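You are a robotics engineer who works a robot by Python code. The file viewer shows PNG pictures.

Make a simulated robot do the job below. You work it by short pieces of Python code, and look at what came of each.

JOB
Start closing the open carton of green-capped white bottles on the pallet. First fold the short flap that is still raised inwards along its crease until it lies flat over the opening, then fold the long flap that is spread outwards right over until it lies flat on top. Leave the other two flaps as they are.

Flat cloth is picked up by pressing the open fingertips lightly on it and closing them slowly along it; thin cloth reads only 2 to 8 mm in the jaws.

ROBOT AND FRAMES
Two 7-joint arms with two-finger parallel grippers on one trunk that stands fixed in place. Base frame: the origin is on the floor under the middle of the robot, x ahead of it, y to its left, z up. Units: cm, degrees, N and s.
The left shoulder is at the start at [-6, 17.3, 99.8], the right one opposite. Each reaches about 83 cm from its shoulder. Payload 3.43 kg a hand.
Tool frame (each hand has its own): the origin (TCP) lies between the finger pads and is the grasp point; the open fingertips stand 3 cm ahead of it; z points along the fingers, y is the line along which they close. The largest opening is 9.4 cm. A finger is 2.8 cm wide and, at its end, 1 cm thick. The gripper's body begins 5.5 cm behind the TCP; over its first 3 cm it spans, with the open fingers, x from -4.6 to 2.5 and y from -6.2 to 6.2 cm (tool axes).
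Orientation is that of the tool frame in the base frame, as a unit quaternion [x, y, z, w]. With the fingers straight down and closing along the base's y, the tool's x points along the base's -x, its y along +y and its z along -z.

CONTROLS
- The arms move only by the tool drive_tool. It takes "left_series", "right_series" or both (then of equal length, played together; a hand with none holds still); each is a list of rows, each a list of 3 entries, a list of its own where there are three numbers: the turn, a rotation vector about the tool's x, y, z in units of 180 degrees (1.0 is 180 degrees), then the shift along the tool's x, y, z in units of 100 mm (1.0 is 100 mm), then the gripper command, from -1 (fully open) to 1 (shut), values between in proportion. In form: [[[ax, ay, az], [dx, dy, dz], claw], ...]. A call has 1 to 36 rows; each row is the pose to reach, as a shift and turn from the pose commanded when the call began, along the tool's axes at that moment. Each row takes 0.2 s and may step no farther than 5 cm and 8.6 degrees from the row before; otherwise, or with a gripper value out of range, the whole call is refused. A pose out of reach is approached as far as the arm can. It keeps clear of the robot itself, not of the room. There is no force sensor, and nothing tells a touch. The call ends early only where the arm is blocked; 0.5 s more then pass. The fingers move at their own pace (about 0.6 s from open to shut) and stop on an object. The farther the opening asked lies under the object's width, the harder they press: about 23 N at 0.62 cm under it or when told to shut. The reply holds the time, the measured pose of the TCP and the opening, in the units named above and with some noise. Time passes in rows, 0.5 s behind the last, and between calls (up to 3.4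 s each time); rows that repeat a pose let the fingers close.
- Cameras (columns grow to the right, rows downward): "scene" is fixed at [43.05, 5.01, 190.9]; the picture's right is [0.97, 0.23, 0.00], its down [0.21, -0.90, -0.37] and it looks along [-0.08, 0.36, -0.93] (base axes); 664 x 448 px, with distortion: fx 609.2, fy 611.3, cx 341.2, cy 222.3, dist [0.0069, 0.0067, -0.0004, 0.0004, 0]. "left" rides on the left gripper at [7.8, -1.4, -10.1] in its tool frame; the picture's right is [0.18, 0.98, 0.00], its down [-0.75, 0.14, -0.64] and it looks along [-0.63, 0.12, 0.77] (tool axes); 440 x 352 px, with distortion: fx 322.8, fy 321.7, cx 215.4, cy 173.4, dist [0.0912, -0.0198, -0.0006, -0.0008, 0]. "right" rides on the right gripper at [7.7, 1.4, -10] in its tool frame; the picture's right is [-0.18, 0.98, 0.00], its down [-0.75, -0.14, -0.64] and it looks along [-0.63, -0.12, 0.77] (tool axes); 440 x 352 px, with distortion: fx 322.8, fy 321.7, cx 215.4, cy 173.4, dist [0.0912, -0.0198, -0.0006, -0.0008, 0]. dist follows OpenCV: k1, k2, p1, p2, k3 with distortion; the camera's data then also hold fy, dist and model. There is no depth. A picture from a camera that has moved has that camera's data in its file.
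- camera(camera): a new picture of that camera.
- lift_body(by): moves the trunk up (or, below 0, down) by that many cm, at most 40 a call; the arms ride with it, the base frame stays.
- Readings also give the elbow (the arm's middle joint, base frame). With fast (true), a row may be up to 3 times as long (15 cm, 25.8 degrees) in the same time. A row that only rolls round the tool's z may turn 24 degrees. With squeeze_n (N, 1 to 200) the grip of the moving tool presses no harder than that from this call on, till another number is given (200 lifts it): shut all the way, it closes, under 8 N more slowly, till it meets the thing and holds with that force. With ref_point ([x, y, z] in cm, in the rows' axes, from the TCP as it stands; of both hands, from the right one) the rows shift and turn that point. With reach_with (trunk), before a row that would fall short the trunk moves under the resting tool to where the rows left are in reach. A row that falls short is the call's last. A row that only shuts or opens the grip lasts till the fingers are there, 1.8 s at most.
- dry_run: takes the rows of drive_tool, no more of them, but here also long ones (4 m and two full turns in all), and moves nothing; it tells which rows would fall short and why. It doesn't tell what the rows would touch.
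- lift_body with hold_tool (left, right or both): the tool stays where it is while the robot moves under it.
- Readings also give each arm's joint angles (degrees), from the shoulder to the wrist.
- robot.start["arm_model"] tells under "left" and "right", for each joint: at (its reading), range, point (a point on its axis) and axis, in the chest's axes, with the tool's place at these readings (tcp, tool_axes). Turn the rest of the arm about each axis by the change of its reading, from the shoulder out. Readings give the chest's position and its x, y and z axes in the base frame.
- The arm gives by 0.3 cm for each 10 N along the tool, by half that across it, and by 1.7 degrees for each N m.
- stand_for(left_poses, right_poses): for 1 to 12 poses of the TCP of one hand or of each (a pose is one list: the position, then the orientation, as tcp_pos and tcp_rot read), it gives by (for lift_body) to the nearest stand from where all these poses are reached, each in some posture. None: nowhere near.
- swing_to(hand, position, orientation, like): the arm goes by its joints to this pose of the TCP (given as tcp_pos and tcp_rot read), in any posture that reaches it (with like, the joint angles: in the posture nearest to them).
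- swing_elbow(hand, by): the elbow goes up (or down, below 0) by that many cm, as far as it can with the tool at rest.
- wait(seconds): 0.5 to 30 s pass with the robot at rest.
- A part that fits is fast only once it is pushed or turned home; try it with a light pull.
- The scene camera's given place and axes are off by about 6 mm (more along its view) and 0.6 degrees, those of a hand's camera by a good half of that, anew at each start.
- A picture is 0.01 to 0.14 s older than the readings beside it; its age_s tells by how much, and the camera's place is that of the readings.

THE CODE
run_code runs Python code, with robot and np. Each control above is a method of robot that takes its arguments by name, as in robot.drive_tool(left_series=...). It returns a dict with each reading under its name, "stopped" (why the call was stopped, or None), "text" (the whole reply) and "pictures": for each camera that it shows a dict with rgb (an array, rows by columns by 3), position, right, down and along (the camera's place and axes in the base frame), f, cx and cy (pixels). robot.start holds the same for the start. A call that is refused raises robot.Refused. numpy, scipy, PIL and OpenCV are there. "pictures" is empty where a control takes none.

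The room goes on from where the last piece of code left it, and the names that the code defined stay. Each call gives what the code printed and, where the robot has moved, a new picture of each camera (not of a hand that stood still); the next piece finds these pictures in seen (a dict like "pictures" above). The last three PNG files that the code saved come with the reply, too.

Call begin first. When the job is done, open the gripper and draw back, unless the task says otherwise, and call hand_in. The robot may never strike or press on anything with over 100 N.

Request:
begin()

```text
The code runs in /workdir/runs/start0.
time_s: 0.0
left_tcp_pos: [24.53, 35.18, 120.13]
left_tcp_rot: [0.001, 1.0, 0.0, -0.001]
left_grip_width: 9.4
left_joint angles: [19.0, -8.7, 12.1, 73.2, -17.3, 103.4, -14.2]
left_elbow: [-2.43, 27.21, 130.35]
right_tcp_pos: [29.67, 3.56, 120.09]
right_tcp_rot: [0.0, 1.0, 0.0, 0.0]
right_grip_width: 9.39
right_joint angles: [-55.0, 25.1, -7.9, 56.5, -17.1, 107.1, 42.2]
right_elbow: [8.77, -13.87, 128.55]
trunk travel left (down, up): [-27.5, 6.0]
chest position: [-8.98, -0.14, 100.16]
chest axes: [[0.9891, -0.0002, -0.1472], [0.0002, 1.0, 0.0], [0.1472, 0.0, 0.9891]]
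at 0 s; pictures: scene, right, left
```

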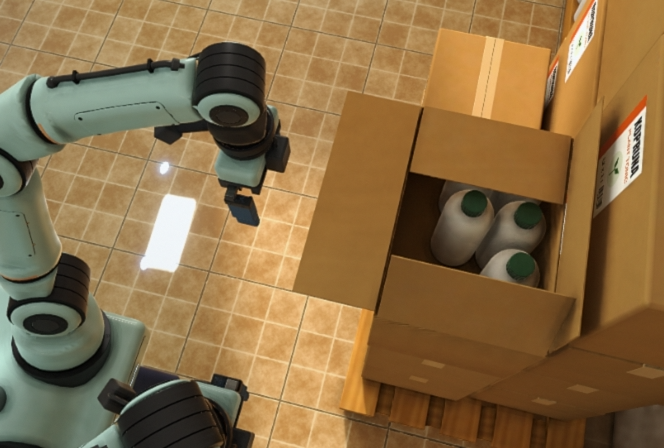

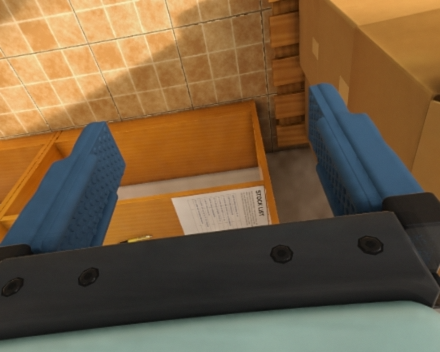

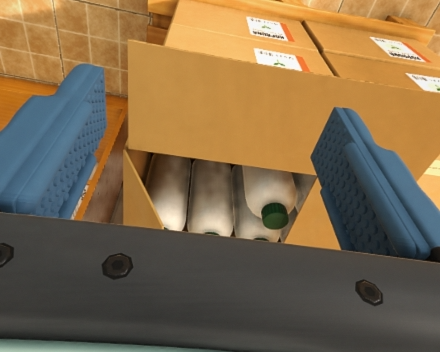

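```python
from PIL import Image
import cv2, os
print(os.getcwd())
print(robot.start.keys())
P=robot.start['pictures']
for k,p in P.items():
    print(k,{a:b for a,b in p.items() if a!='rgb'})
    im=Image.fromarray(p['rgb']); im=im.resize((im.width*2,im.height*2),Image.LANCZOS); im.save(f's_{k}.png')
print(robot.start['arm_model'])
print(robot.start['text'])
```

```text
/workdir/runs/start0
dict_keys(['stopped', 'text', 'time_s', 'left_tcp_pos', 'left_tcp_rot', 'left_grip_width', 'left_joint angles', 'left_elbow', 'right_tcp_pos', 'right_tcp_rot', 'right_grip_width', 'right_joint angles', 'right_elbow', 'trunk travel left (down, up)', 'chest position', 'chest axes', 'pictures', 'arm_model'])
scene {'position': array([ 43.05,   5.01, 190.9 ]), 'right': array([0.9736, 0.2284, 0.    ]), 'down': array([ 0.2122, -0.9047, -0.3695]), 'along': array([-0.0844,  0.3597, -0.9292]), 'f': 609.2, 'cx': 341.2, 'cy': 222.3, 'fy': 611.3, 'dist': array([ 0.0069,  0.0067, -0.0004,  0.0004,  0.    ]), 'model': 'radial', 'age_s': 0.076}
right {'position': array([ 21.82,   4.97, 130.08]), 'right': array([ 1.854e-01,  9.827e-01, -1.000e-04]), 'down': array([ 0.7542, -0.1422,  0.6411]), 'along': array([ 0.63  , -0.1189, -0.7675]), 'f': 322.8, 'cx': 215.4, 'cy': 173.4, 'fy': 321.7, 'dist': array([ 0.0912, -0.0198, -0.0006, -0.0008,  0.    ]), 'model': 'radial', 'age_s': 0.02}
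left {'position': array([ 16.75,  33.8 , 130.2 ]), 'right': array([-0.1828,  0.9832, -0.0018]), 'down': array([0.7532, 0.1412, 0.6426]), 'along': array([ 0.6319,  0.1161, -0.7662]), 'f': 322.8, 'cx': 215.4, 'cy': 173.4, 'fy': 321.7, 'dist': array([ 0.0912, -0.0198, -0.0006, -0.0008,  0.    ]), 'model': 'radial', 'age_s': 0.029}
{'left': {'at': [19.0, -8.66, 12.11, 73.19, -17.29, 103.38, -14.15], 'range': [[-129.0, 129.0], [-84.0, 118.0], [-147.0, 147.0], [2.0, 147.0], [-164.0, 164.0], [-115.0, 115.0], [-172.0, 172.0]], 'point': [[3.0, 11.92, -14.85], [3.0, 17.34, 0.0], [1.62, 20.18, 9.15], [1.89, 27.36, 30.83], [8.96, 30.45, 37.44], [27.16, 35.26, 44.88], [28.19, 35.26, 37.96]], 'axis': [[0.0, 0.3429, 0.9394], [-0.3256, 0.8882, -0.3242], [0.1424, -0.2929, -0.9455], [-0.1223, 0.9427, -0.3105], [-0.8991, -0.2377, -0.3676], [-0.2416, 0.9697, -0.036], [-0.147, 0.0001, 0.9892]], 'slides': [False, False, False, False, False, False, False], 'tcp': [30.17, 35.26, 24.61], 'tool_axes': [[-0.9892, 0.0002, -0.147], [0.0002, 1.0, 0.0], [0.147, -0.0001, -0.9892]]}, 'right': {'at': [-55.04, 25.09, -7.92, 56.45, -17.15, 107.09, 42.24], 'range': [[-129.0, 129.0], [-84.0, 118.0], [-147.0, 147.0], [2.0, 147.0], [-164.0, 164.0], [-115.0, 115.0], [-172.0, 172.0]], 'point': [[3.0, -11.92, -14.85], [3.0, -17.34, 0.0], [5.35, -17.19, 9.38], [13.06, -14.13, 30.67], [18.8, -9.46, 37.63], [32.09, 3.54, 45.62], [33.12, 3.54, 38.69]], 'axis': [[0.0, 0.3429, -0.9394], [-0.8196, 0.5382, 0.1965], [0.243, 0.0159, 0.9699], [-0.7402, 0.6493, 0.1748], [0.6568, 0.6425, 0.3948], [-0.6649, 0.7404, -0.0989], [0.1471, 0.0, -0.9891]], 'slides': [False, False, False, False, False, False, False], 'tcp': [35.11, 3.54, 25.34], 'tool_axes': [[-0.9891, 0.0001, -0.1471], [0.0001, 1.0, 0.0], [0.1471, 0.0, -0.9891]]}}
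time_s: 0.0
left_tcp_pos: [24.53, 35.18, 120.13]
left_tcp_rot: [0.001, 1.0, 0.0, -0.001]
left_grip_width: 9.4
left_joint angles: [19.0, -8.7, 12.1, 73.2, -17.3, 103.4, -14.2]
left_elbow: [-2.43, 27.21, 130.35]
right_tcp_pos: [29.67, 3.56, 120.09]
right_tcp_rot: [0.0, 1.0, 0.0, 0.0]
right_grip_width: 9.39
right_joint angles: [-55.0, 25.1, -7.9, 56.5, -17.1, 107.1, 42.2]
right_elbow: [8.77, -13.87, 128.55]
trunk travel left (down, up): [-27.5, 6.0]
chest position: [-8.98, -0.14, 100.16]
chest axes: [[0.9891, -0.0002, -0.1472], [0.0002, 1.0, 0.0], [0.1472, 0.0, 0.9891]]
at 0 s; pictures: s_scene.png, s_right.png, s_left.png
```

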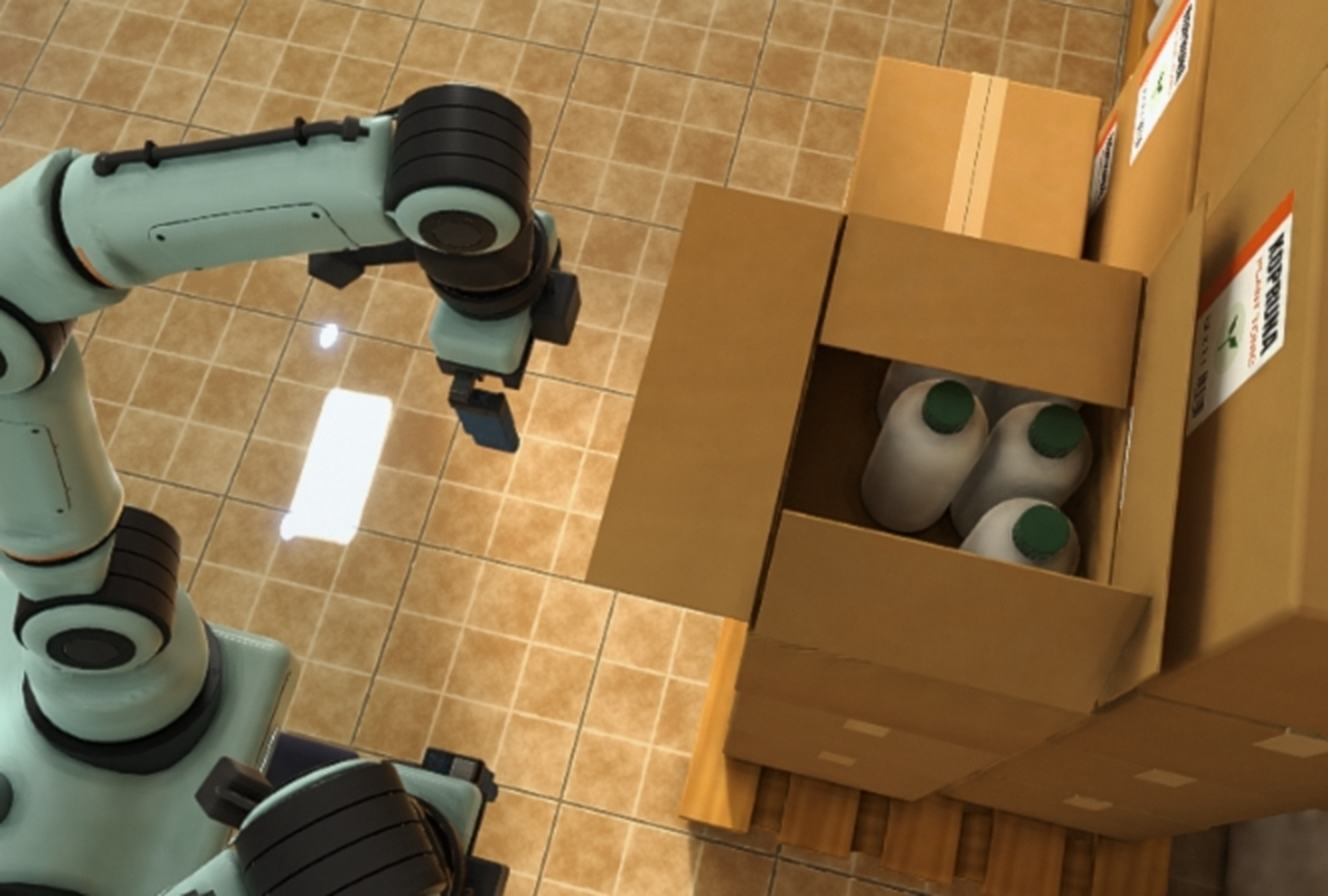

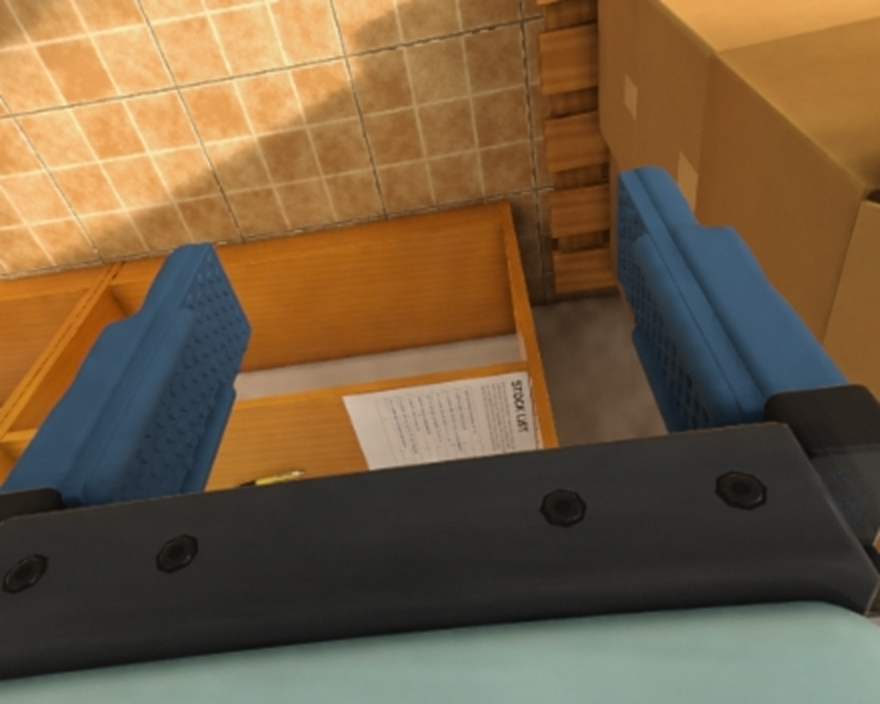

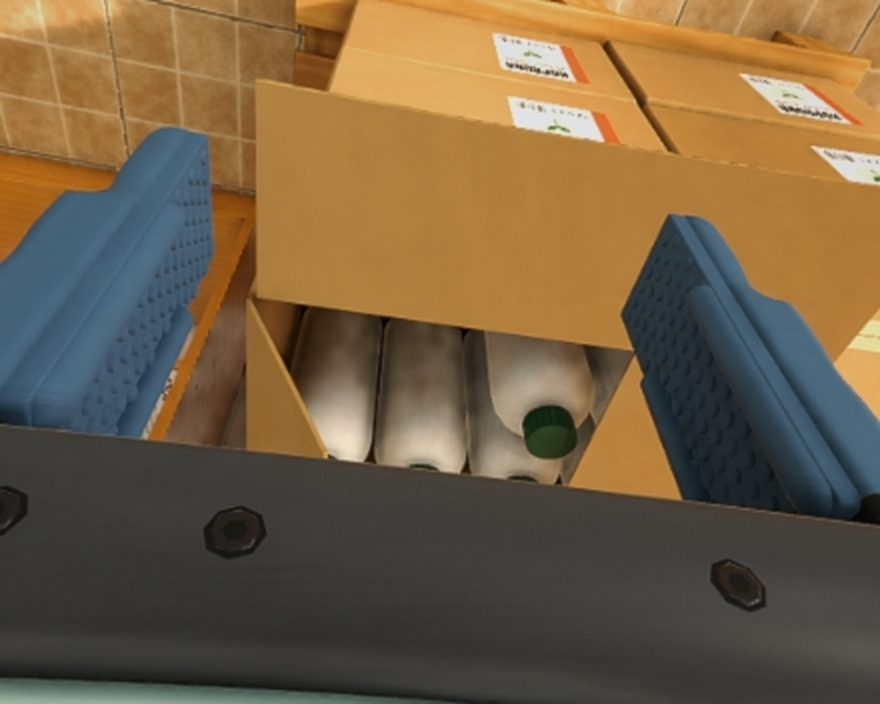

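```python
from scipy.spatial.transform import Rotation as Rot
np.set_printoptions(precision=2,suppress=True)
def KD(p): return np.array([[p['f'],0,p['cx']],[0,p['fy'],p['cy']],[0,0,1.]]),np.array(p['dist'],float)
def ray(p,uv):
    K,D=KD(p); n=cv2.undistortPoints(np.array([[uv]],float),K,D)[0,0]
    d=n[0]*np.array(p['right'])+n[1]*np.array(p['down'])+np.array(p['along']); return np.array(p['position'],float),d/np.linalg.norm(d)
def proj(p,X):
    X=np.atleast_2d(np.array(X,float))-p['position']; R=np.array([p['right'],p['down'],p['along']]); c=X@R.T
    K,D=KD(p); return cv2.projectPoints(c,np.zeros(3),np.zeros(3),K,D)[0][:,0]
def tri(obs):
    A=np.zeros((3,3));b=np.zeros(3);rs=[ray(p,uv) for p,uv in obs]
    for o,d in rs:
        M=np.eye(3)-np.outer(d,d);A+=M;b+=M@o
    X=np.linalg.solve(A,b); return X,[round(float(np.linalg.norm(np.cross(X-o,d))),2) for o,d in rs]
def onz(p,uv,z):
    o,d=ray(p,uv); return o+d*(z-o[2])/d[2]
def h(u,v,s=2): return ((u+.5)/s-.5,(v+.5)/s-.5)
S0,L0,R0=P['scene'],P['left'],P['right']
print('long outer near',tri([(S0,h(585,581)),(L0,h(257,80))]))
print('long hinge near',tri([(S0,h(752,624)),(L0,h(254,296))]))
print('cap',tri([(S0,h(948,405)),(L0,h(550,437))]))
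print('far hinge',tri([(S0,h(1094,712)),(R0,h(868,192))]))
print('near hinge',tri([(S0,h(752,630)),(R0,h(716,52))]))
def crop(p,box,s,name):
    im=Image.fromarray(p['rgb']).crop(box); im=im.resize((im.width*s,im.height*s),Image.BICUBIC); im.save(name)
crop(S0,(280,70,664,420),4,'c.png')
```

```text
long outer near (array([29.21, 27.79, 97.15]), [0.63, 0.63])
long hinge near (array([42.92, 27.55, 96.38]), [0.62, 0.62])
cap (array([55.93, 51.69, 92.6 ]), [0.33, 0.33])
far hinge (array([74.37, 42.76, 57.7 ]), [9.26, 9.26])
near hinge (array([44.49, 31.64, 64.1 ]), [3.78, 3.78])
at 0 s; pictures: c.png
```

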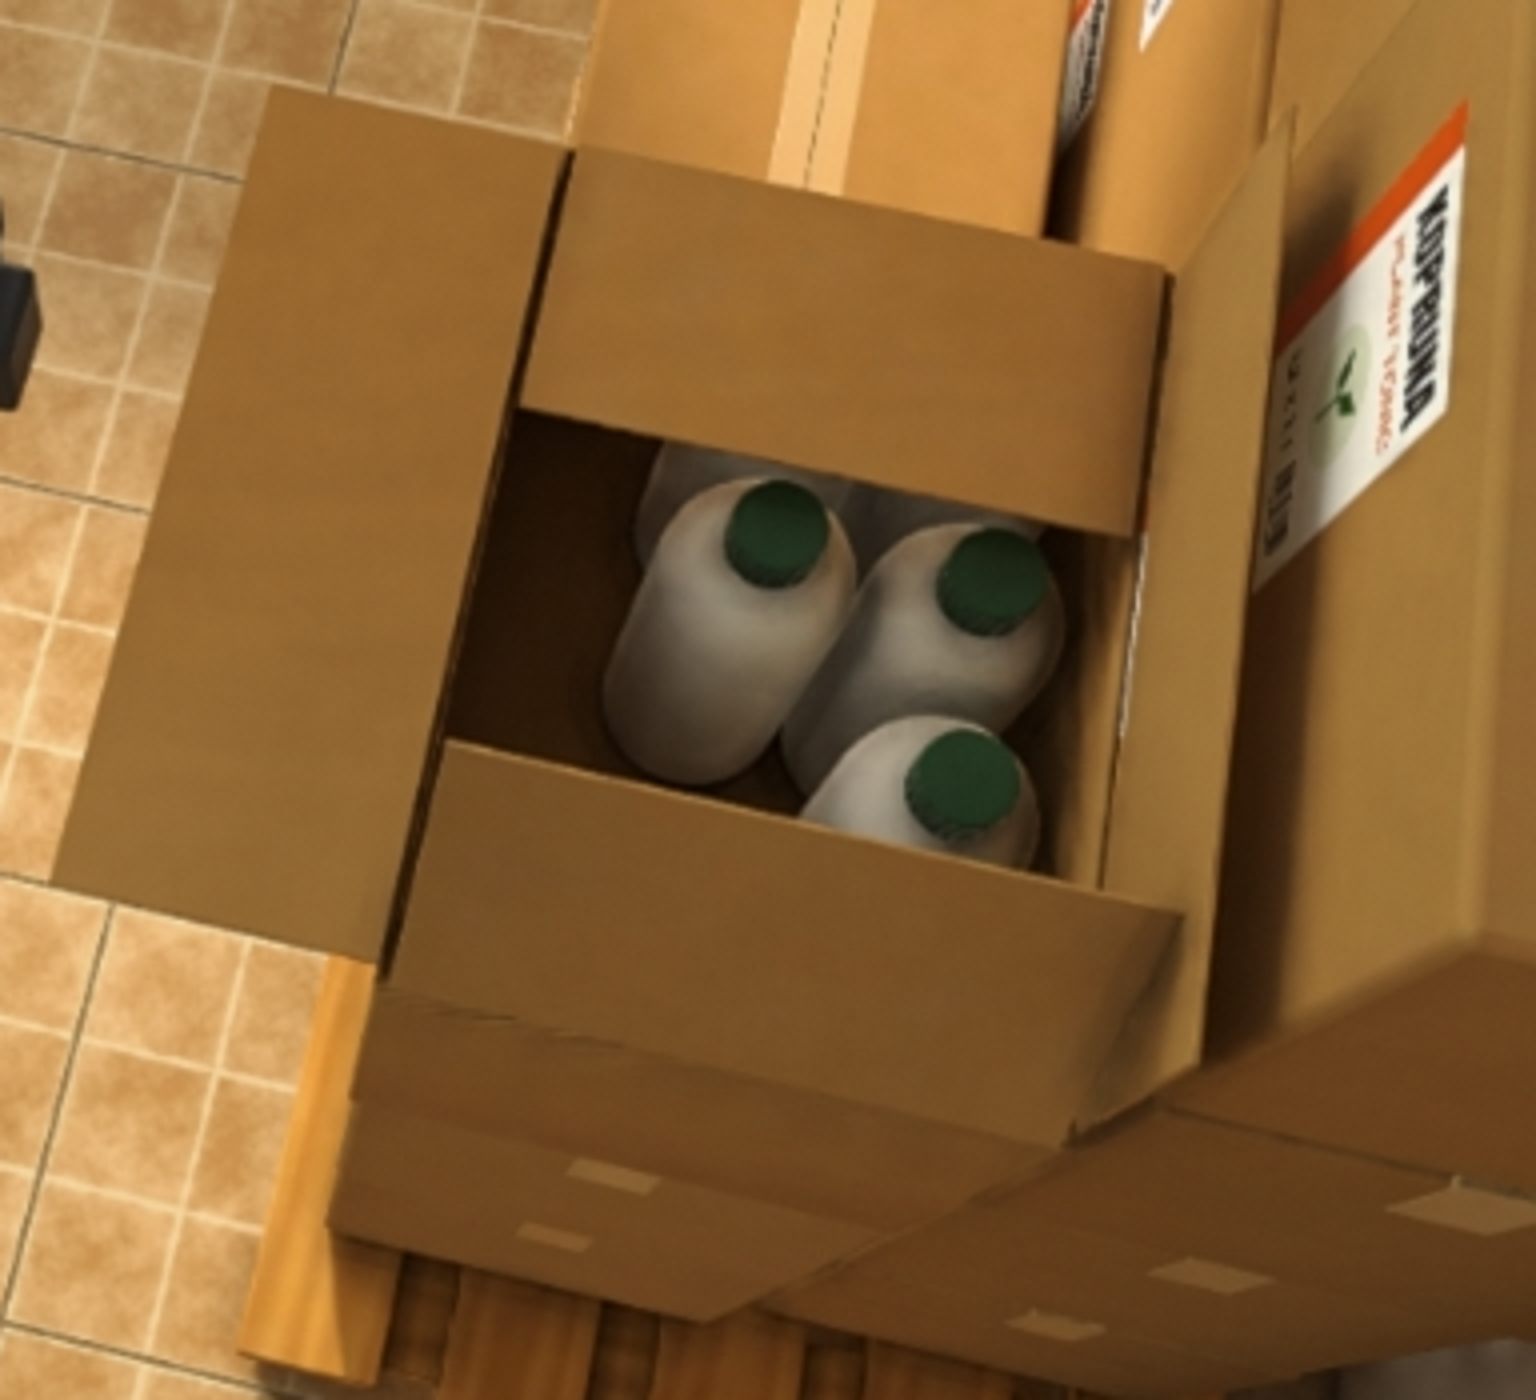

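```python
def c4(u,v): return (280+(u+.5)/4-.5,70+(v+.5)/4-.5)
pts=dict(lo_n=(50,882),lo_f=(272,86),lh_n=(376,964),lh_f=(568,149),sh_n0=(386,985),sh_n1=(1063,1146),sf_h0=(577,148),sf_h1=(1164,266),sf_t0=(521,408),sf_t1=(1133,537),ot_n=(1200,1064),ot_f=(1295,105),oh_n=(1078,1140),oh_f=(1172,277),st0=(447,741),st1=(1184,914))
for k,v in pts.items():
    print(k,[onz(S0,c4(*v),z) for z in (96.4,103,109)])
```

```text
lo_n [array([29.48, 28.48, 96.4 ]), array([ 30.43,  26.84, 103.  ]), array([ 31.29,  25.35, 109.  ])]
lo_f [array([29.75, 66.84, 96.4 ]), array([ 30.67,  62.52, 103.  ]), array([ 31.52,  58.6 , 109.  ])]
lh_n [array([42.86, 28.2 , 96.4 ]), array([ 42.88,  26.58, 103.  ]), array([ 42.89,  25.11, 109.  ])]
lh_f [array([43.49, 66.64, 96.4 ]), array([ 43.46,  62.34, 103.  ]), array([ 43.43,  58.42, 109.  ])]
sh_n0 [array([43.42, 27.47, 96.4 ]), array([ 43.4,  25.9, 103. ]), array([ 43.37,  24.48, 109.  ])]
sh_n1 [array([69.98, 27.31, 96.4 ]), array([ 68.1 ,  25.75, 103.  ]), array([ 66.39,  24.33, 109.  ])]
sf_h0 [array([43.87, 66.78, 96.4 ]), array([ 43.82,  62.47, 103.  ]), array([ 43.76,  58.55, 109.  ])]
sf_h1 [array([70.17, 66.72, 96.4 ]), array([ 68.27,  62.41, 103.  ]), array([ 66.55,  58.49, 109.  ])]
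sf_t0 [array([43.86, 53.43, 96.4 ]), array([ 43.81,  50.05, 103.  ]), array([ 43.75,  46.97, 109.  ])]
sf_t1 [array([70.12, 53.37, 96.4 ]), array([ 68.23,  50.  , 103.  ]), array([ 66.51,  46.93, 109.  ])]
ot_n [array([74.8 , 31.67, 96.4 ]), array([ 72.59,  29.81, 103.  ]), array([ 70.57,  28.11, 109.  ])]
ot_f [array([75.15, 76.39, 96.4 ]), array([ 72.91,  71.4 , 103.  ]), array([ 70.87,  66.87, 109.  ])]
oh_n [array([70.51, 27.66, 96.4 ]), array([ 68.59,  26.08, 103.  ]), array([ 66.85,  24.64, 109.  ])]
oh_f [array([70.56, 66.24, 96.4 ]), array([ 68.64,  61.97, 103.  ]), array([ 66.89,  58.08, 109.  ])]
st0 [array([43.76, 37.9 , 96.4 ]), array([ 43.71,  35.61, 103.  ]), array([ 43.66,  33.52, 109.  ])]
st1 [array([73.67, 37.51, 96.4 ]), array([ 71.53,  35.24, 103.  ]), array([ 69.59,  33.18, 109.  ])]
at 0 s; pictures: none, as the robot has not moved
```

```python
from scipy.spatial.transform import Slerp
last=robot.start
cmd={'left':(np.array(last['left_tcp_pos'],float),Rot.from_quat(last['left_tcp_rot'])),'right':(np.array(last['right_tcp_pos'],float),Rot.from_quat(last['right_tcp_rot']))}
grip={'left':-1,'right':-1}
DOWN=Rot.from_quat([0,1,0,0])
def ori(tilt,yaw=0,roll=0):
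    # tilt: from straight down towards +x
    return Rot.from_euler('z',yaw,degrees=True)*Rot.from_euler('y',-tilt,degrees=True)*DOWN*Rot.from_euler('z',roll,degrees=True)
def interp(hand,way,ds=3.0,da=6.0):
    p0,r0=cmd[hand]; out=[]
    for p,r in way:
        p=np.array(p,float)
        n=int(max(1,np.ceil(np.linalg.norm(p-p0)/ds),np.ceil(np.degrees((r0.inv()*r).magnitude())/da)))
        rv=(r0.inv()*r).as_rotvec()
        for i in range(1,n+1): out.append((p0+(p-p0)*i/n, r0*Rot.from_rotvec(rv*i/n)))
        p0,r0=p,r
    return out
def rows(hand,poses,g):
    p0,r0=cmd[hand]
    return [[list(map(float,(r0.inv()*r).as_rotvec()/np.pi)),list(map(float,r0.inv().apply(p-p0)/10)),float(g)] for p,r in poses]
def sync(hand,res):
    cmd[hand]=(np.array(res[hand+'_tcp_pos'],float),Rot.from_quat(res[hand+'_tcp_rot']))
def go(hand,way,g=None,ds=3.0,da=6.0,**kw):
    global last
    if g is not None: grip[hand]=g
    poses=interp(hand,way,ds,da)
    while poses:
        ch,poses=poses[:36],poses[36:]
        res=robot.drive_tool(**{hand+'_series':rows(hand,ch,grip[hand])},**kw); last=res
        cmd[hand]=ch[-1]
        m=np.array(res[hand+'_tcp_pos']); mr=Rot.from_quat(res[hand+'_tcp_rot'])
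        print(hand,'cmd',ch[-1][0],'err',m-ch[-1][0],'aerr',np.degrees((mr*ch[-1][1].inv()).as_rotvec()),'w',res[hand+'_grip_width'],'q',res[hand+'_joint angles'],'elb',res[hand+'_elbow'],'stop',res['stopped'])
        if res['stopped']:
            print(res['text']); sync(hand,res); return res
    return res
def dry(hand,way,ds=5,da=8):
    poses=interp(hand,way,ds,da)
    if len(poses)>36: poses=[(np.array(p,float),r) for p,r in way]
    res=robot.dry_run(**{hand+'_series':rows(hand,poses,grip[hand])}); print(res['text']); return res
def tip2tcp(t,r): return np.array(t,float)-3*r.apply([0,0,1])
r=ori(30)
dry('left',[([42,30,118],r),(tip2tcp([54,30,107],r),r),(tip2tcp([54,37,100],r),r),(tip2tcp([54,38,94],r),r)])
dry('left',[([20,45,120],ori(45)),([20,47,105],ori(80)),([22,47,93],ori(90)),([29,47,93],ori(90)),([33,47,104],ori(90)),([40,47,108],ori(60)),([52,47,100],ori(30))])
```

```text
every row is in reach
every row is in reach
at 0 s; pictures: scene
```

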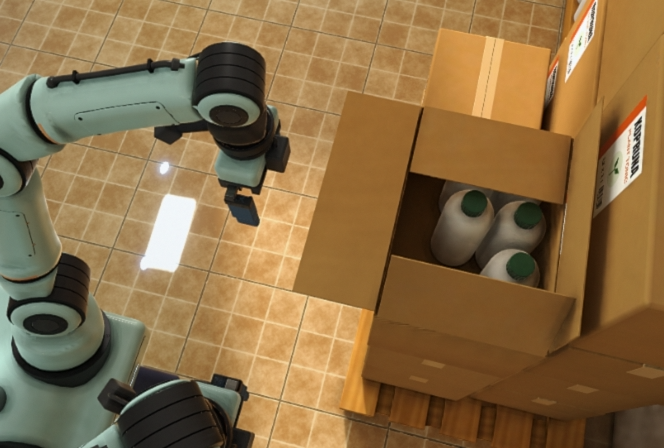

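```python
res=go('left',[([36,33,122],ori(15))])
```

```text
left cmd [ 36.  33. 122.] err [-0.04  0.13  0.02] aerr [0.33 0.07 0.16] w 9.4 q [13.2, 4.4, 18.0, 56.7, -21.8, 95.4, -6.3] elb [4.14, 28.43, 128.38] stop None
at 1 s; pictures: scene, left
```

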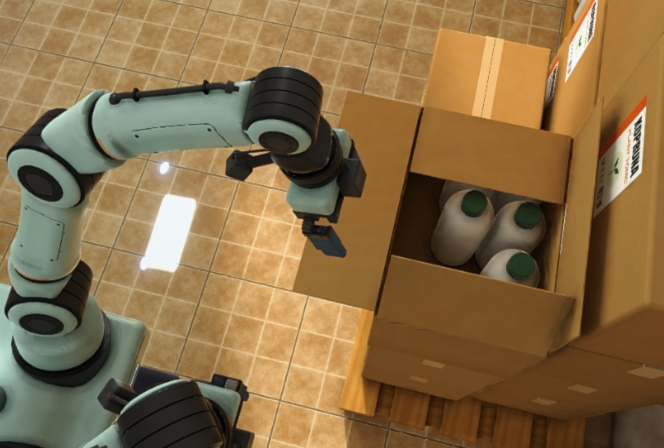

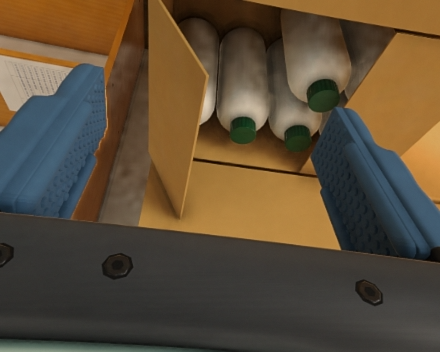

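```python
L1=seen['left'];S1=seen['scene']
crop(L1,(100,0,440,260),4,'c.png')
print(tri([(S0,c4(447,741)),(L1,(207,76))]))
print(tri([(S0,c4(1184,914)),(L1,(180,217))]))
print(tri([(S0,c4(521,408)),(L1,(396,32))]))
print(tri([(S0,c4(777,527)),(L1,(323,99))]))
print(tri([(S0,c4(993,575)),(L1,(298,141))]))
print(tri([(S0,c4(963,776)),(L1,(243,133))]))
```

```text
(array([ 43.5 ,  33.51, 107.46]), [0.54, 0.54])
(array([ 70.09,  33.46, 107.16]), [0.34, 0.34])
(array([43.95, 54.66, 93.32]), [0.31, 0.31])
(array([56.05, 52.1 , 91.87]), [0.44, 0.44])
(array([65.57, 52.02, 92.02]), [0.35, 0.35])
(array([65.22, 42.2 , 92.57]), [0.46, 0.46])
at 1 s; pictures: c.png
```

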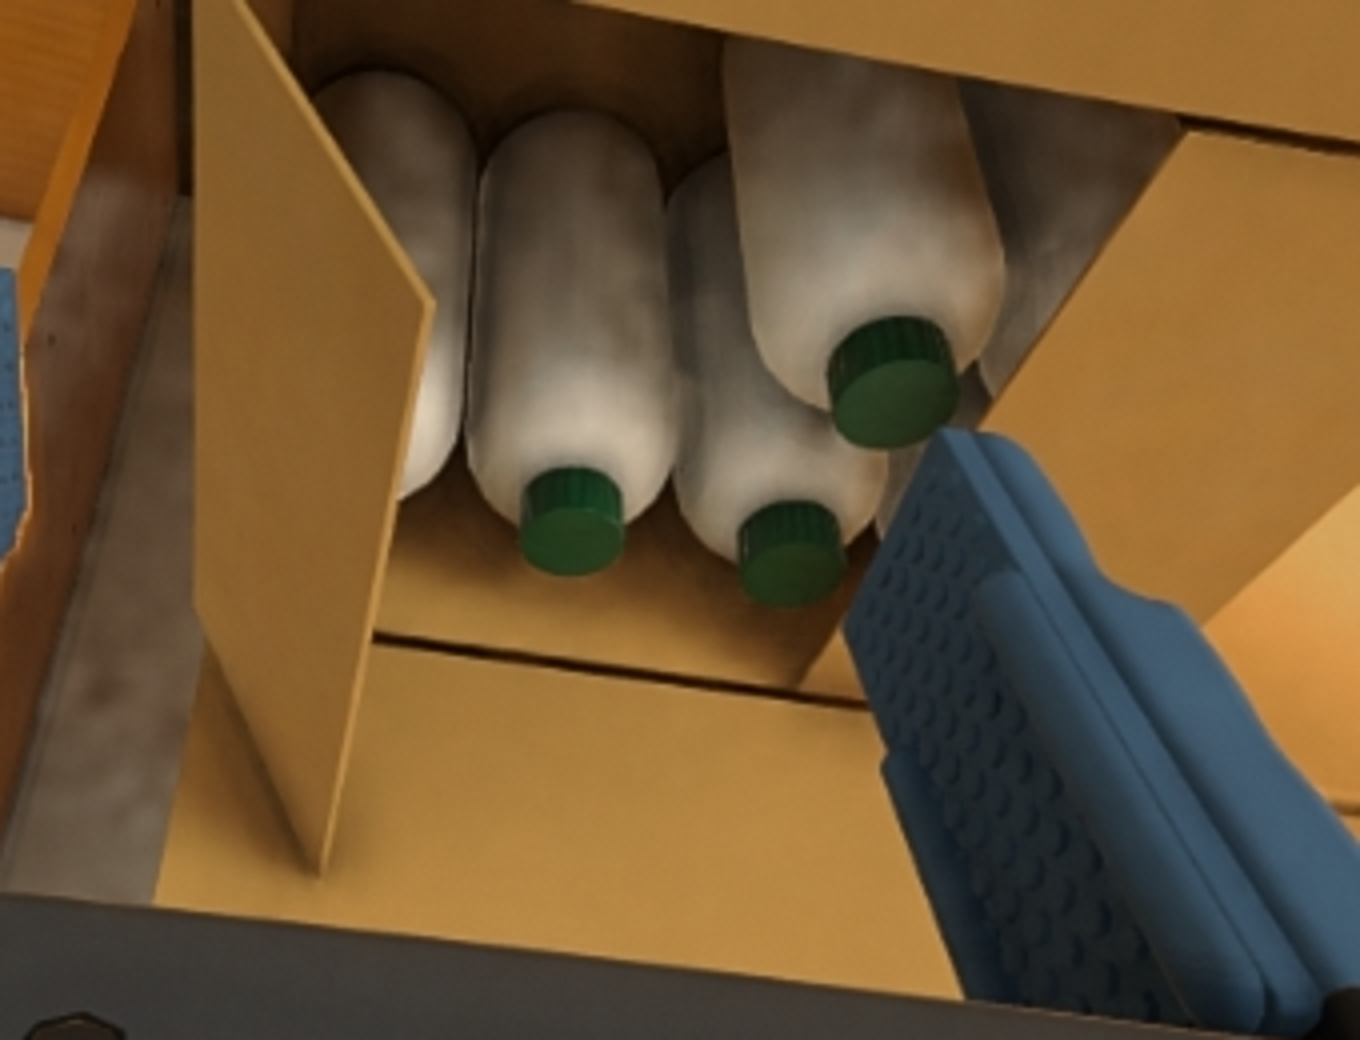

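```python
def cL(u,v): return (100+(u+.5)/4-.5,(v+.5)/4-.5)
print('far hinge short',tri([(S0,c4(1063,1146)),(L1,cL(196,607))]))
print('far long hinge at far short tip',tri([(S0,c4(1133,537)),(L1,cL(800,682))]))
print('far short near tip',tri([(S0,c4(521,408)),(L1,cL(1187,131))]))
print('long outer near',tri([(S0,c4(50,882)),(L0,h(257,80))]))
dry('right',[([34,3,122],ori(15,45))])
dry('right',[([36,0,120],ori(20,70))])
```

```text
far hinge short (array([69.96, 27.01, 95.76]), [0.47, 0.47])
far long hinge at far short tip (array([70.73, 54.14, 94.25]), [0.3, 0.3])
far short near tip (array([43.95, 54.66, 93.4 ]), [0.28, 0.28])
long outer near (array([29.2, 27.8, 97.2]), [0.62, 0.62])
every row is in reach
every row is in reach
at 1 s; pictures: scene
```

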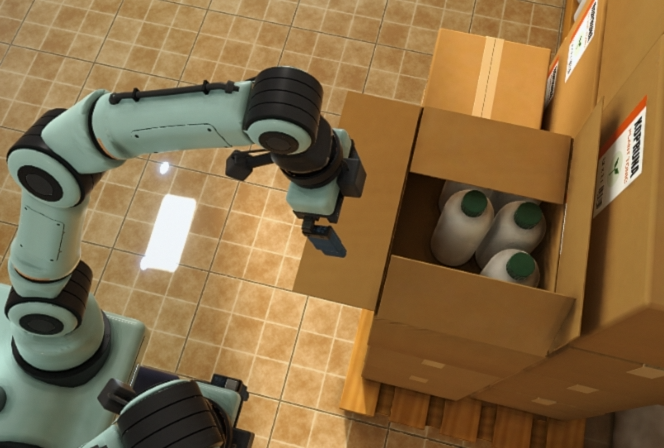

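```python
res=go('right',[([38,-2,118],ori(28,75))])
```

```text
right cmd [ 38.  -2. 118.] err [-0.25 -0.1  -0.04] aerr [-0.09 -0.04 -0.26] w 9.39 q [-28.8, 14.8, 0.9, 68.2, -0.8, 80.5, -49.9] elb [8.71, -22.25, 128.32] stop None
at 5 s; pictures: scene, right
```

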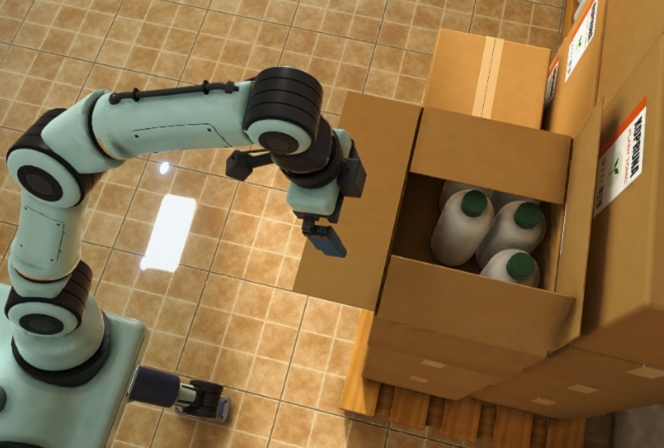

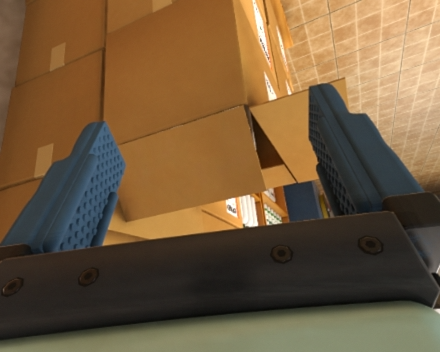

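```python
res=go('right',[([38,-2,118],ori(42,72))])
r=ori(30)
res=go('left',[([44,27,119],r),(tip2tcp([55,27,112],r),r),(tip2tcp([55,28,105.5],r),r)],g=1,ds=2.5)
seen_r=robot.camera(camera='right')['pictures']['right']
```

```text
right cmd [ 38.  -2. 118.] err [-0.23 -0.13 -0.01] aerr [-0.01  0.2  -0.22] w 9.39 q [-23.3, 7.8, 1.2, 80.5, 12.0, 65.9, -56.3] elb [5.81, -25.22, 129.07] stop None
left cmd [ 53.5  28.  108.1] err [-0.01 -0.03  0.08] aerr [ 0.08 -0.38  0.14] w 0.01 q [9.6, 23.0, 18.1, 62.7, -30.3, 58.7, 5.0] elb [13.29, 28.66, 123.42] stop None
at 9 s; pictures: scene, right, left
```

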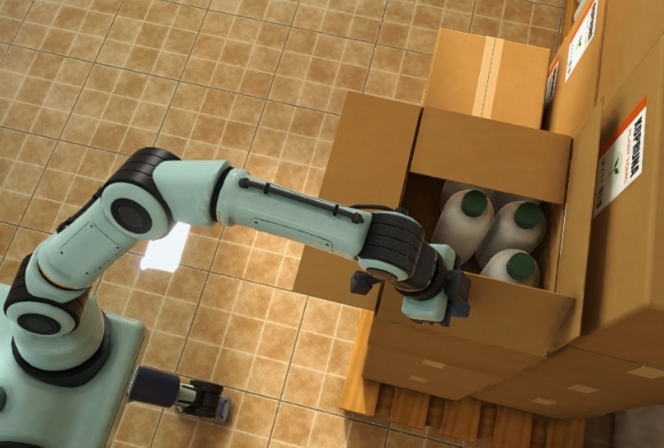

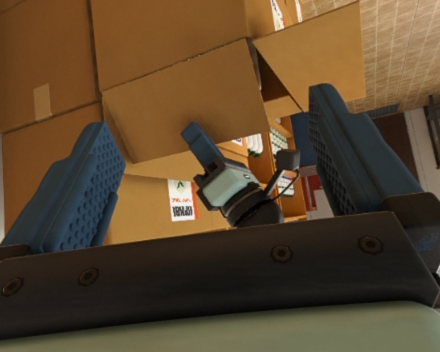

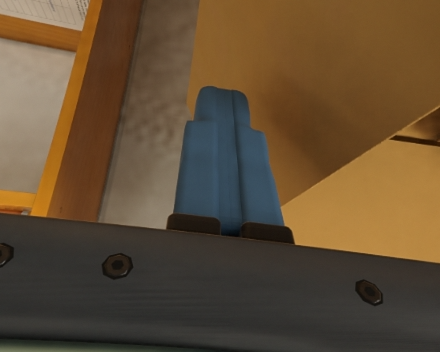

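```python
r=ori(30)
def sp(th,rad=10): 
    a=np.radians(th); return (tip2tcp([55,27.2+rad*np.cos(a)-1.0,95.8+rad*np.sin(a)+0.8],r),r)
res=go('left',[sp(t) for t in range(66,-1,-6)],ds=1.2)
seen_r=robot.camera(camera='right')['pictures']['right']
```

```text
left cmd [53.5 36.2 99.2] err [ 0.1   0.11 -0.02] aerr [ 0.08 -0.38  0.14] w 0.01 q [22.4, 26.6, 17.3, 67.6, -23.5, 46.5, -6.7] elb [13.67, 32.03, 120.55] stop None
at 12 s; pictures: scene, left
```

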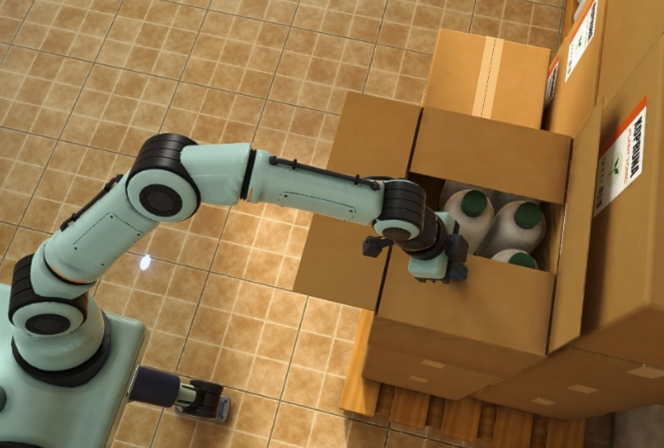

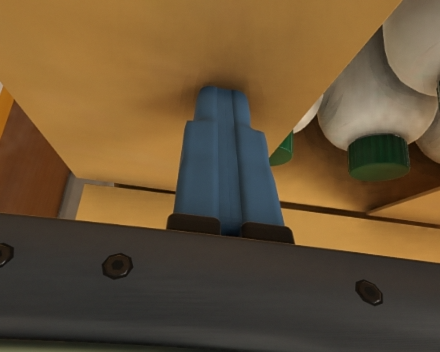

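```python
S2=seen['scene'];L2=seen['left'];R2=seen_r
res=go('left',[(tip2tcp([55,35.5,102],r),r)],ds=1.5)
robot.wait(seconds=1)
S3=robot.camera(camera='scene')['pictures']['scene'];R3=robot.camera(camera='right')['pictures']['right']
def pair(a,b,box,s,name):
    ims=[Image.fromarray(p['rgb']).crop(box) for p in (a,b)]
    ims=[im.resize((im.width*s,im.height*s),Image.BICUBIC) for im in ims]
    o=Image.new('RGB',(ims[0].width*2,ims[0].height)); o.paste(ims[0],(0,0)); o.paste(ims[1],(ims[0].width,0)); o.save(name)
pair(S2,S3,(360,170,600,380),3,'a.png'); pair(R2,R3,(80,0,380,220),3,'b.png')
```

```text
left cmd [ 53.5  35.5 104.6] err [ 0.14  0.05 -0.01] aerr [ 0.   -0.38  0.  ] w 0.01 q [21.2, 25.4, 21.0, 60.6, -25.6, 55.6, -5.5] elb [13.53, 31.46, 121.63] stop None
at 15 s; pictures: scene, left, a.png, b.png
```

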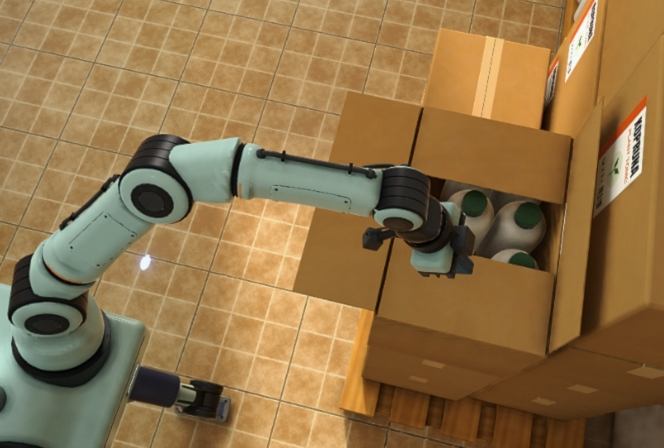

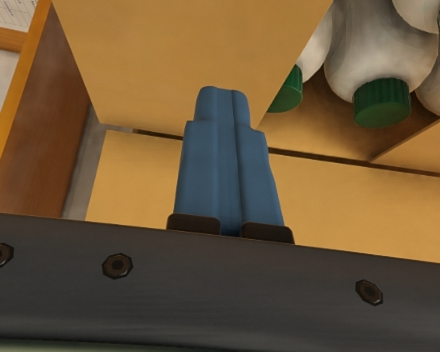

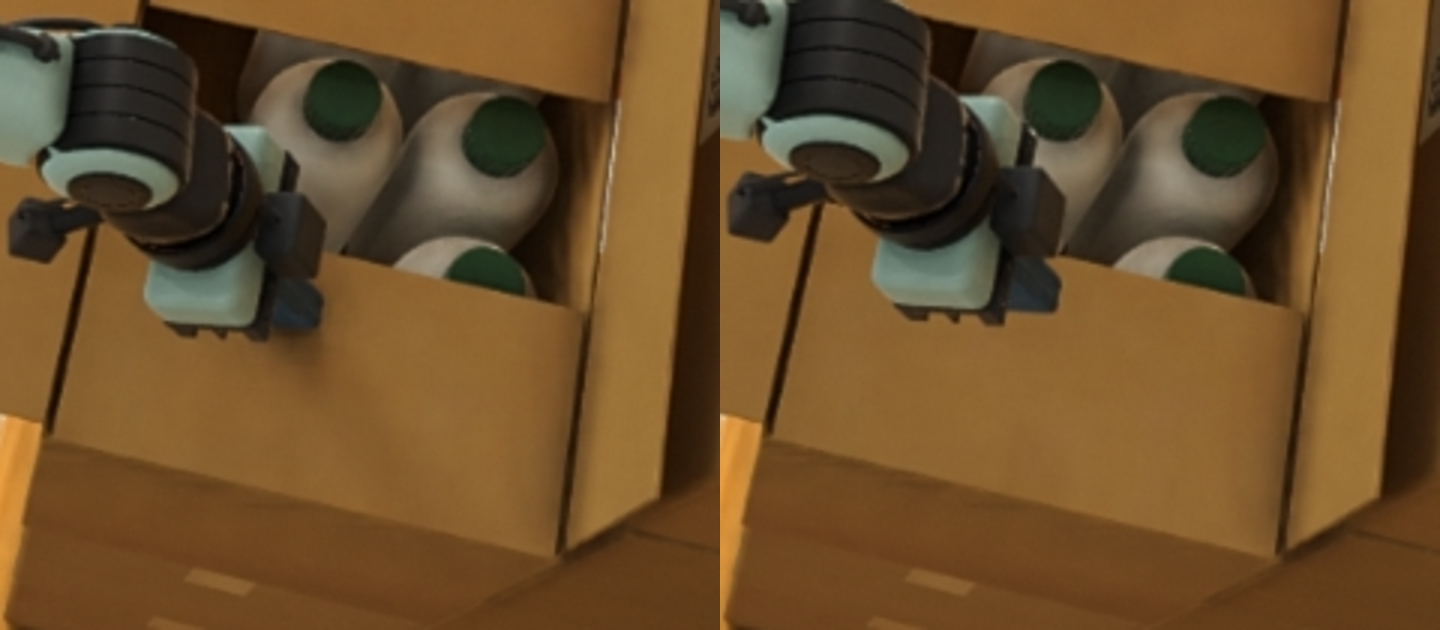

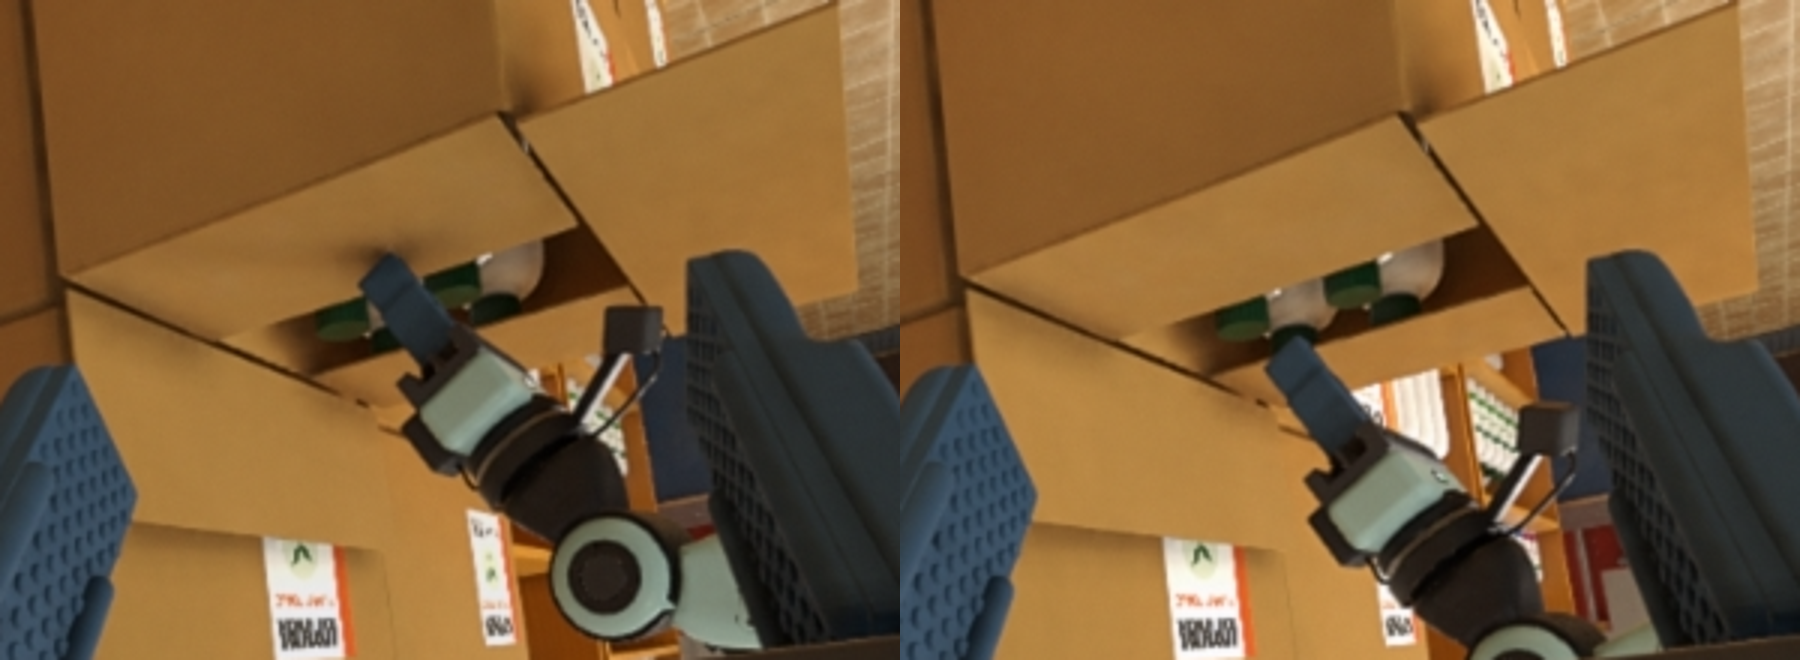

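```python
def cb(u,v): return (80+(u+.5)/3-.5,(v+.5)/3-.5)
def ca(u,v): return (360+(u+.5)/3-.5,170+(v+.5)/3-.5)
print('sh near',tri([(S0,c4(386,985)),(R3,cb(499,114))]))
print('sh far',tri([(S3,ca(556,555)),(R3,cb(72,276))]))
print('st far',tri([(S3,ca(583,313)),(R3,cb(218,342))]))
print('lh n',tri([(S0,c4(376,964)),(R3,cb(516,123))]))
print('lh f',tri([(S0,c4(568,149)),(R3,cb(668,338))]))
print('lo n',tri([(S0,c4(50,882)),(R3,cb(835,3))]))
print('lo f',tri([(S0,c4(272,86)),(R3,cb(857,288))]))
print('far short near tip',tri([(S0,c4(521,408)),(R3,cb(630,288))]))
def onx(p,uv,x):
    o,d=ray(p,uv); return o+d*(x-o[0])/d[0]
```

```text
sh near (array([43.97, 27.4 , 95.91]), [0.58, 0.58])
sh far (array([70.3 , 27.41, 95.89]), [0.34, 0.34])
st far (array([70.2 , 40.54, 96.38]), [0.33, 0.33])
lh n (array([43.42, 28.05, 96.24]), [0.58, 0.58])
lh f (array([44.04, 66.49, 96.41]), [0.57, 0.57])
lo n (array([30.05, 28.48, 96.2 ]), [0.59, 0.59])
lo f (array([30.22, 66.85, 96.29]), [0.49, 0.49])
far short near tip (array([44.25, 53.49, 96.08]), [0.39, 0.39])
at 15 s; pictures: none, as the robot has not moved
```

```python
r=ori(30)
res=go('left',[(tip2tcp([55,36.2,97.5],r),r)],ds=1.5)
res=go('left',[(tip2tcp([55,36.2,96.2],r),r)],ds=0.4)
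res=go('left',[(tip2tcp([55,36.2,108],r),r),([34,42,116],ori(35))],ds=2.5)
S4=robot.camera(camera='scene')['pictures']['scene'];R4=robot.camera(camera='right')['pictures']['right']
pair(R3,R4,(80,0,380,220),3,'b.png')
```

```text
left cmd [ 53.5  36.2 100.1] err [-0.01  0.09  0.06] aerr [ 0.08 -0.38  0.14] w 0.01 q [23.8, 26.2, 20.1, 66.7, -25.1, 48.2, -5.9] elb [13.4, 32.13, 121.25] stop None
left cmd [53.5 36.2 98.8] err [0.06 0.13 0.3 ] aerr [ 0.08 -0.38  0.14] w 0.01 q [24.2, 26.7, 19.8, 68.1, -25.2, 46.3, -5.8] elb [13.55, 32.41, 120.49] stop None
left cmd [ 34.  42. 116.] err [ 0.03 -0.07 -0.06] aerr [0.22 0.09 0.07] w 0.01 q [37.2, -11.3, 9.7, 87.1, 8.1, 57.3, -36.3] elb [-3.02, 26.29, 130.99] stop None
at 21 s; pictures: scene, left, b.png
```

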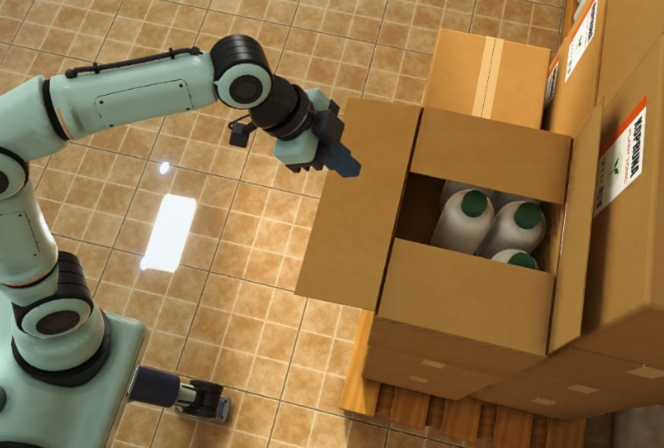

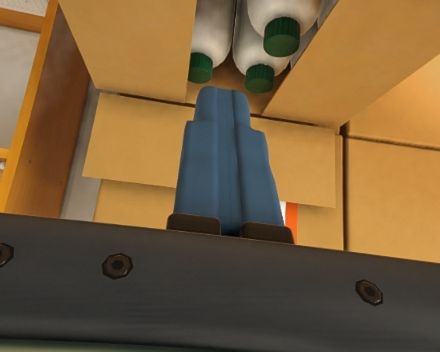

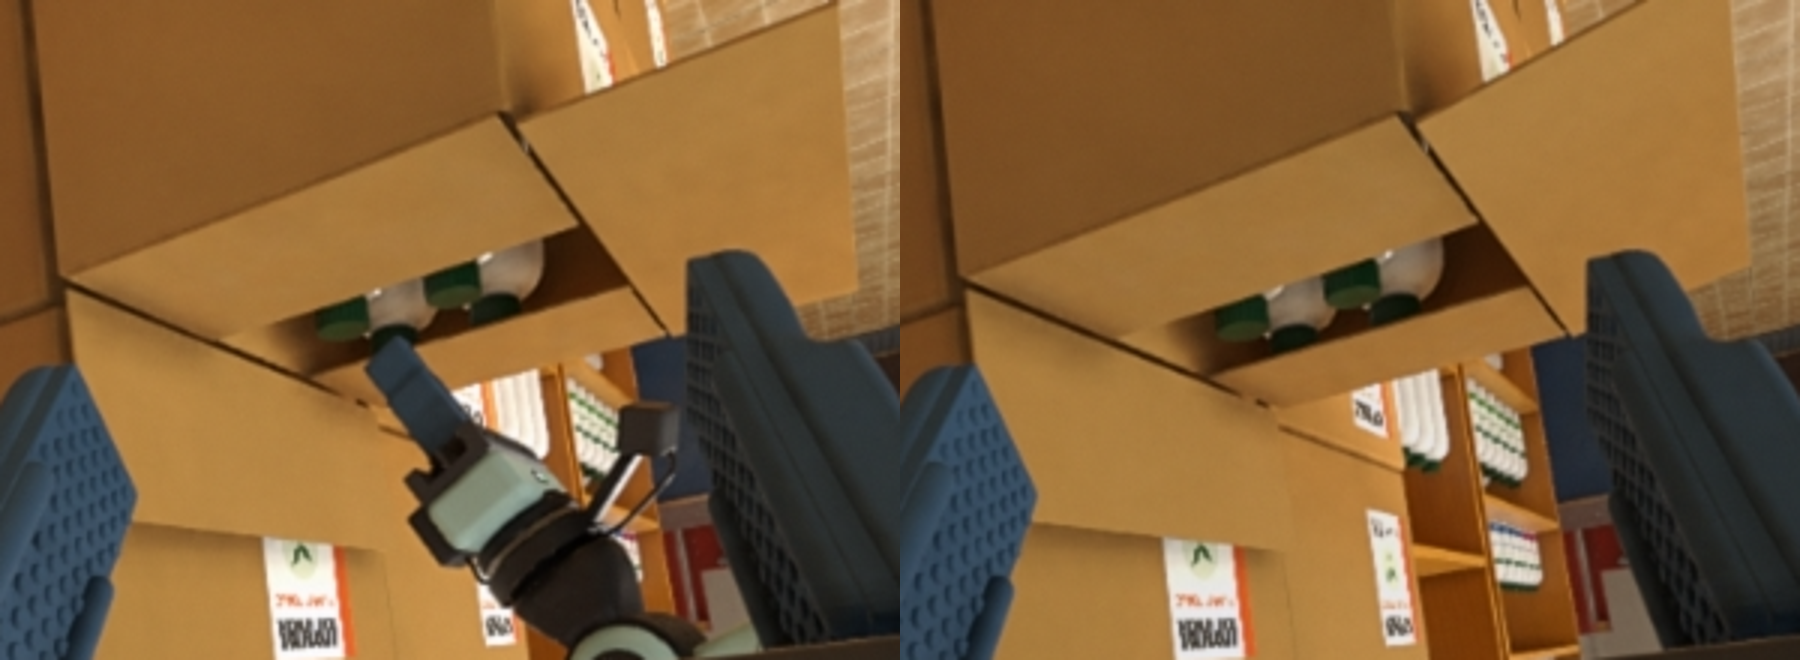

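```python
pair(S0,S4,(280,70,610,380),3,'a.png')
crop(R4,(200,0,400,140),6,'b.png')
```

```text
at 21 s; pictures: a.png, b.png
```

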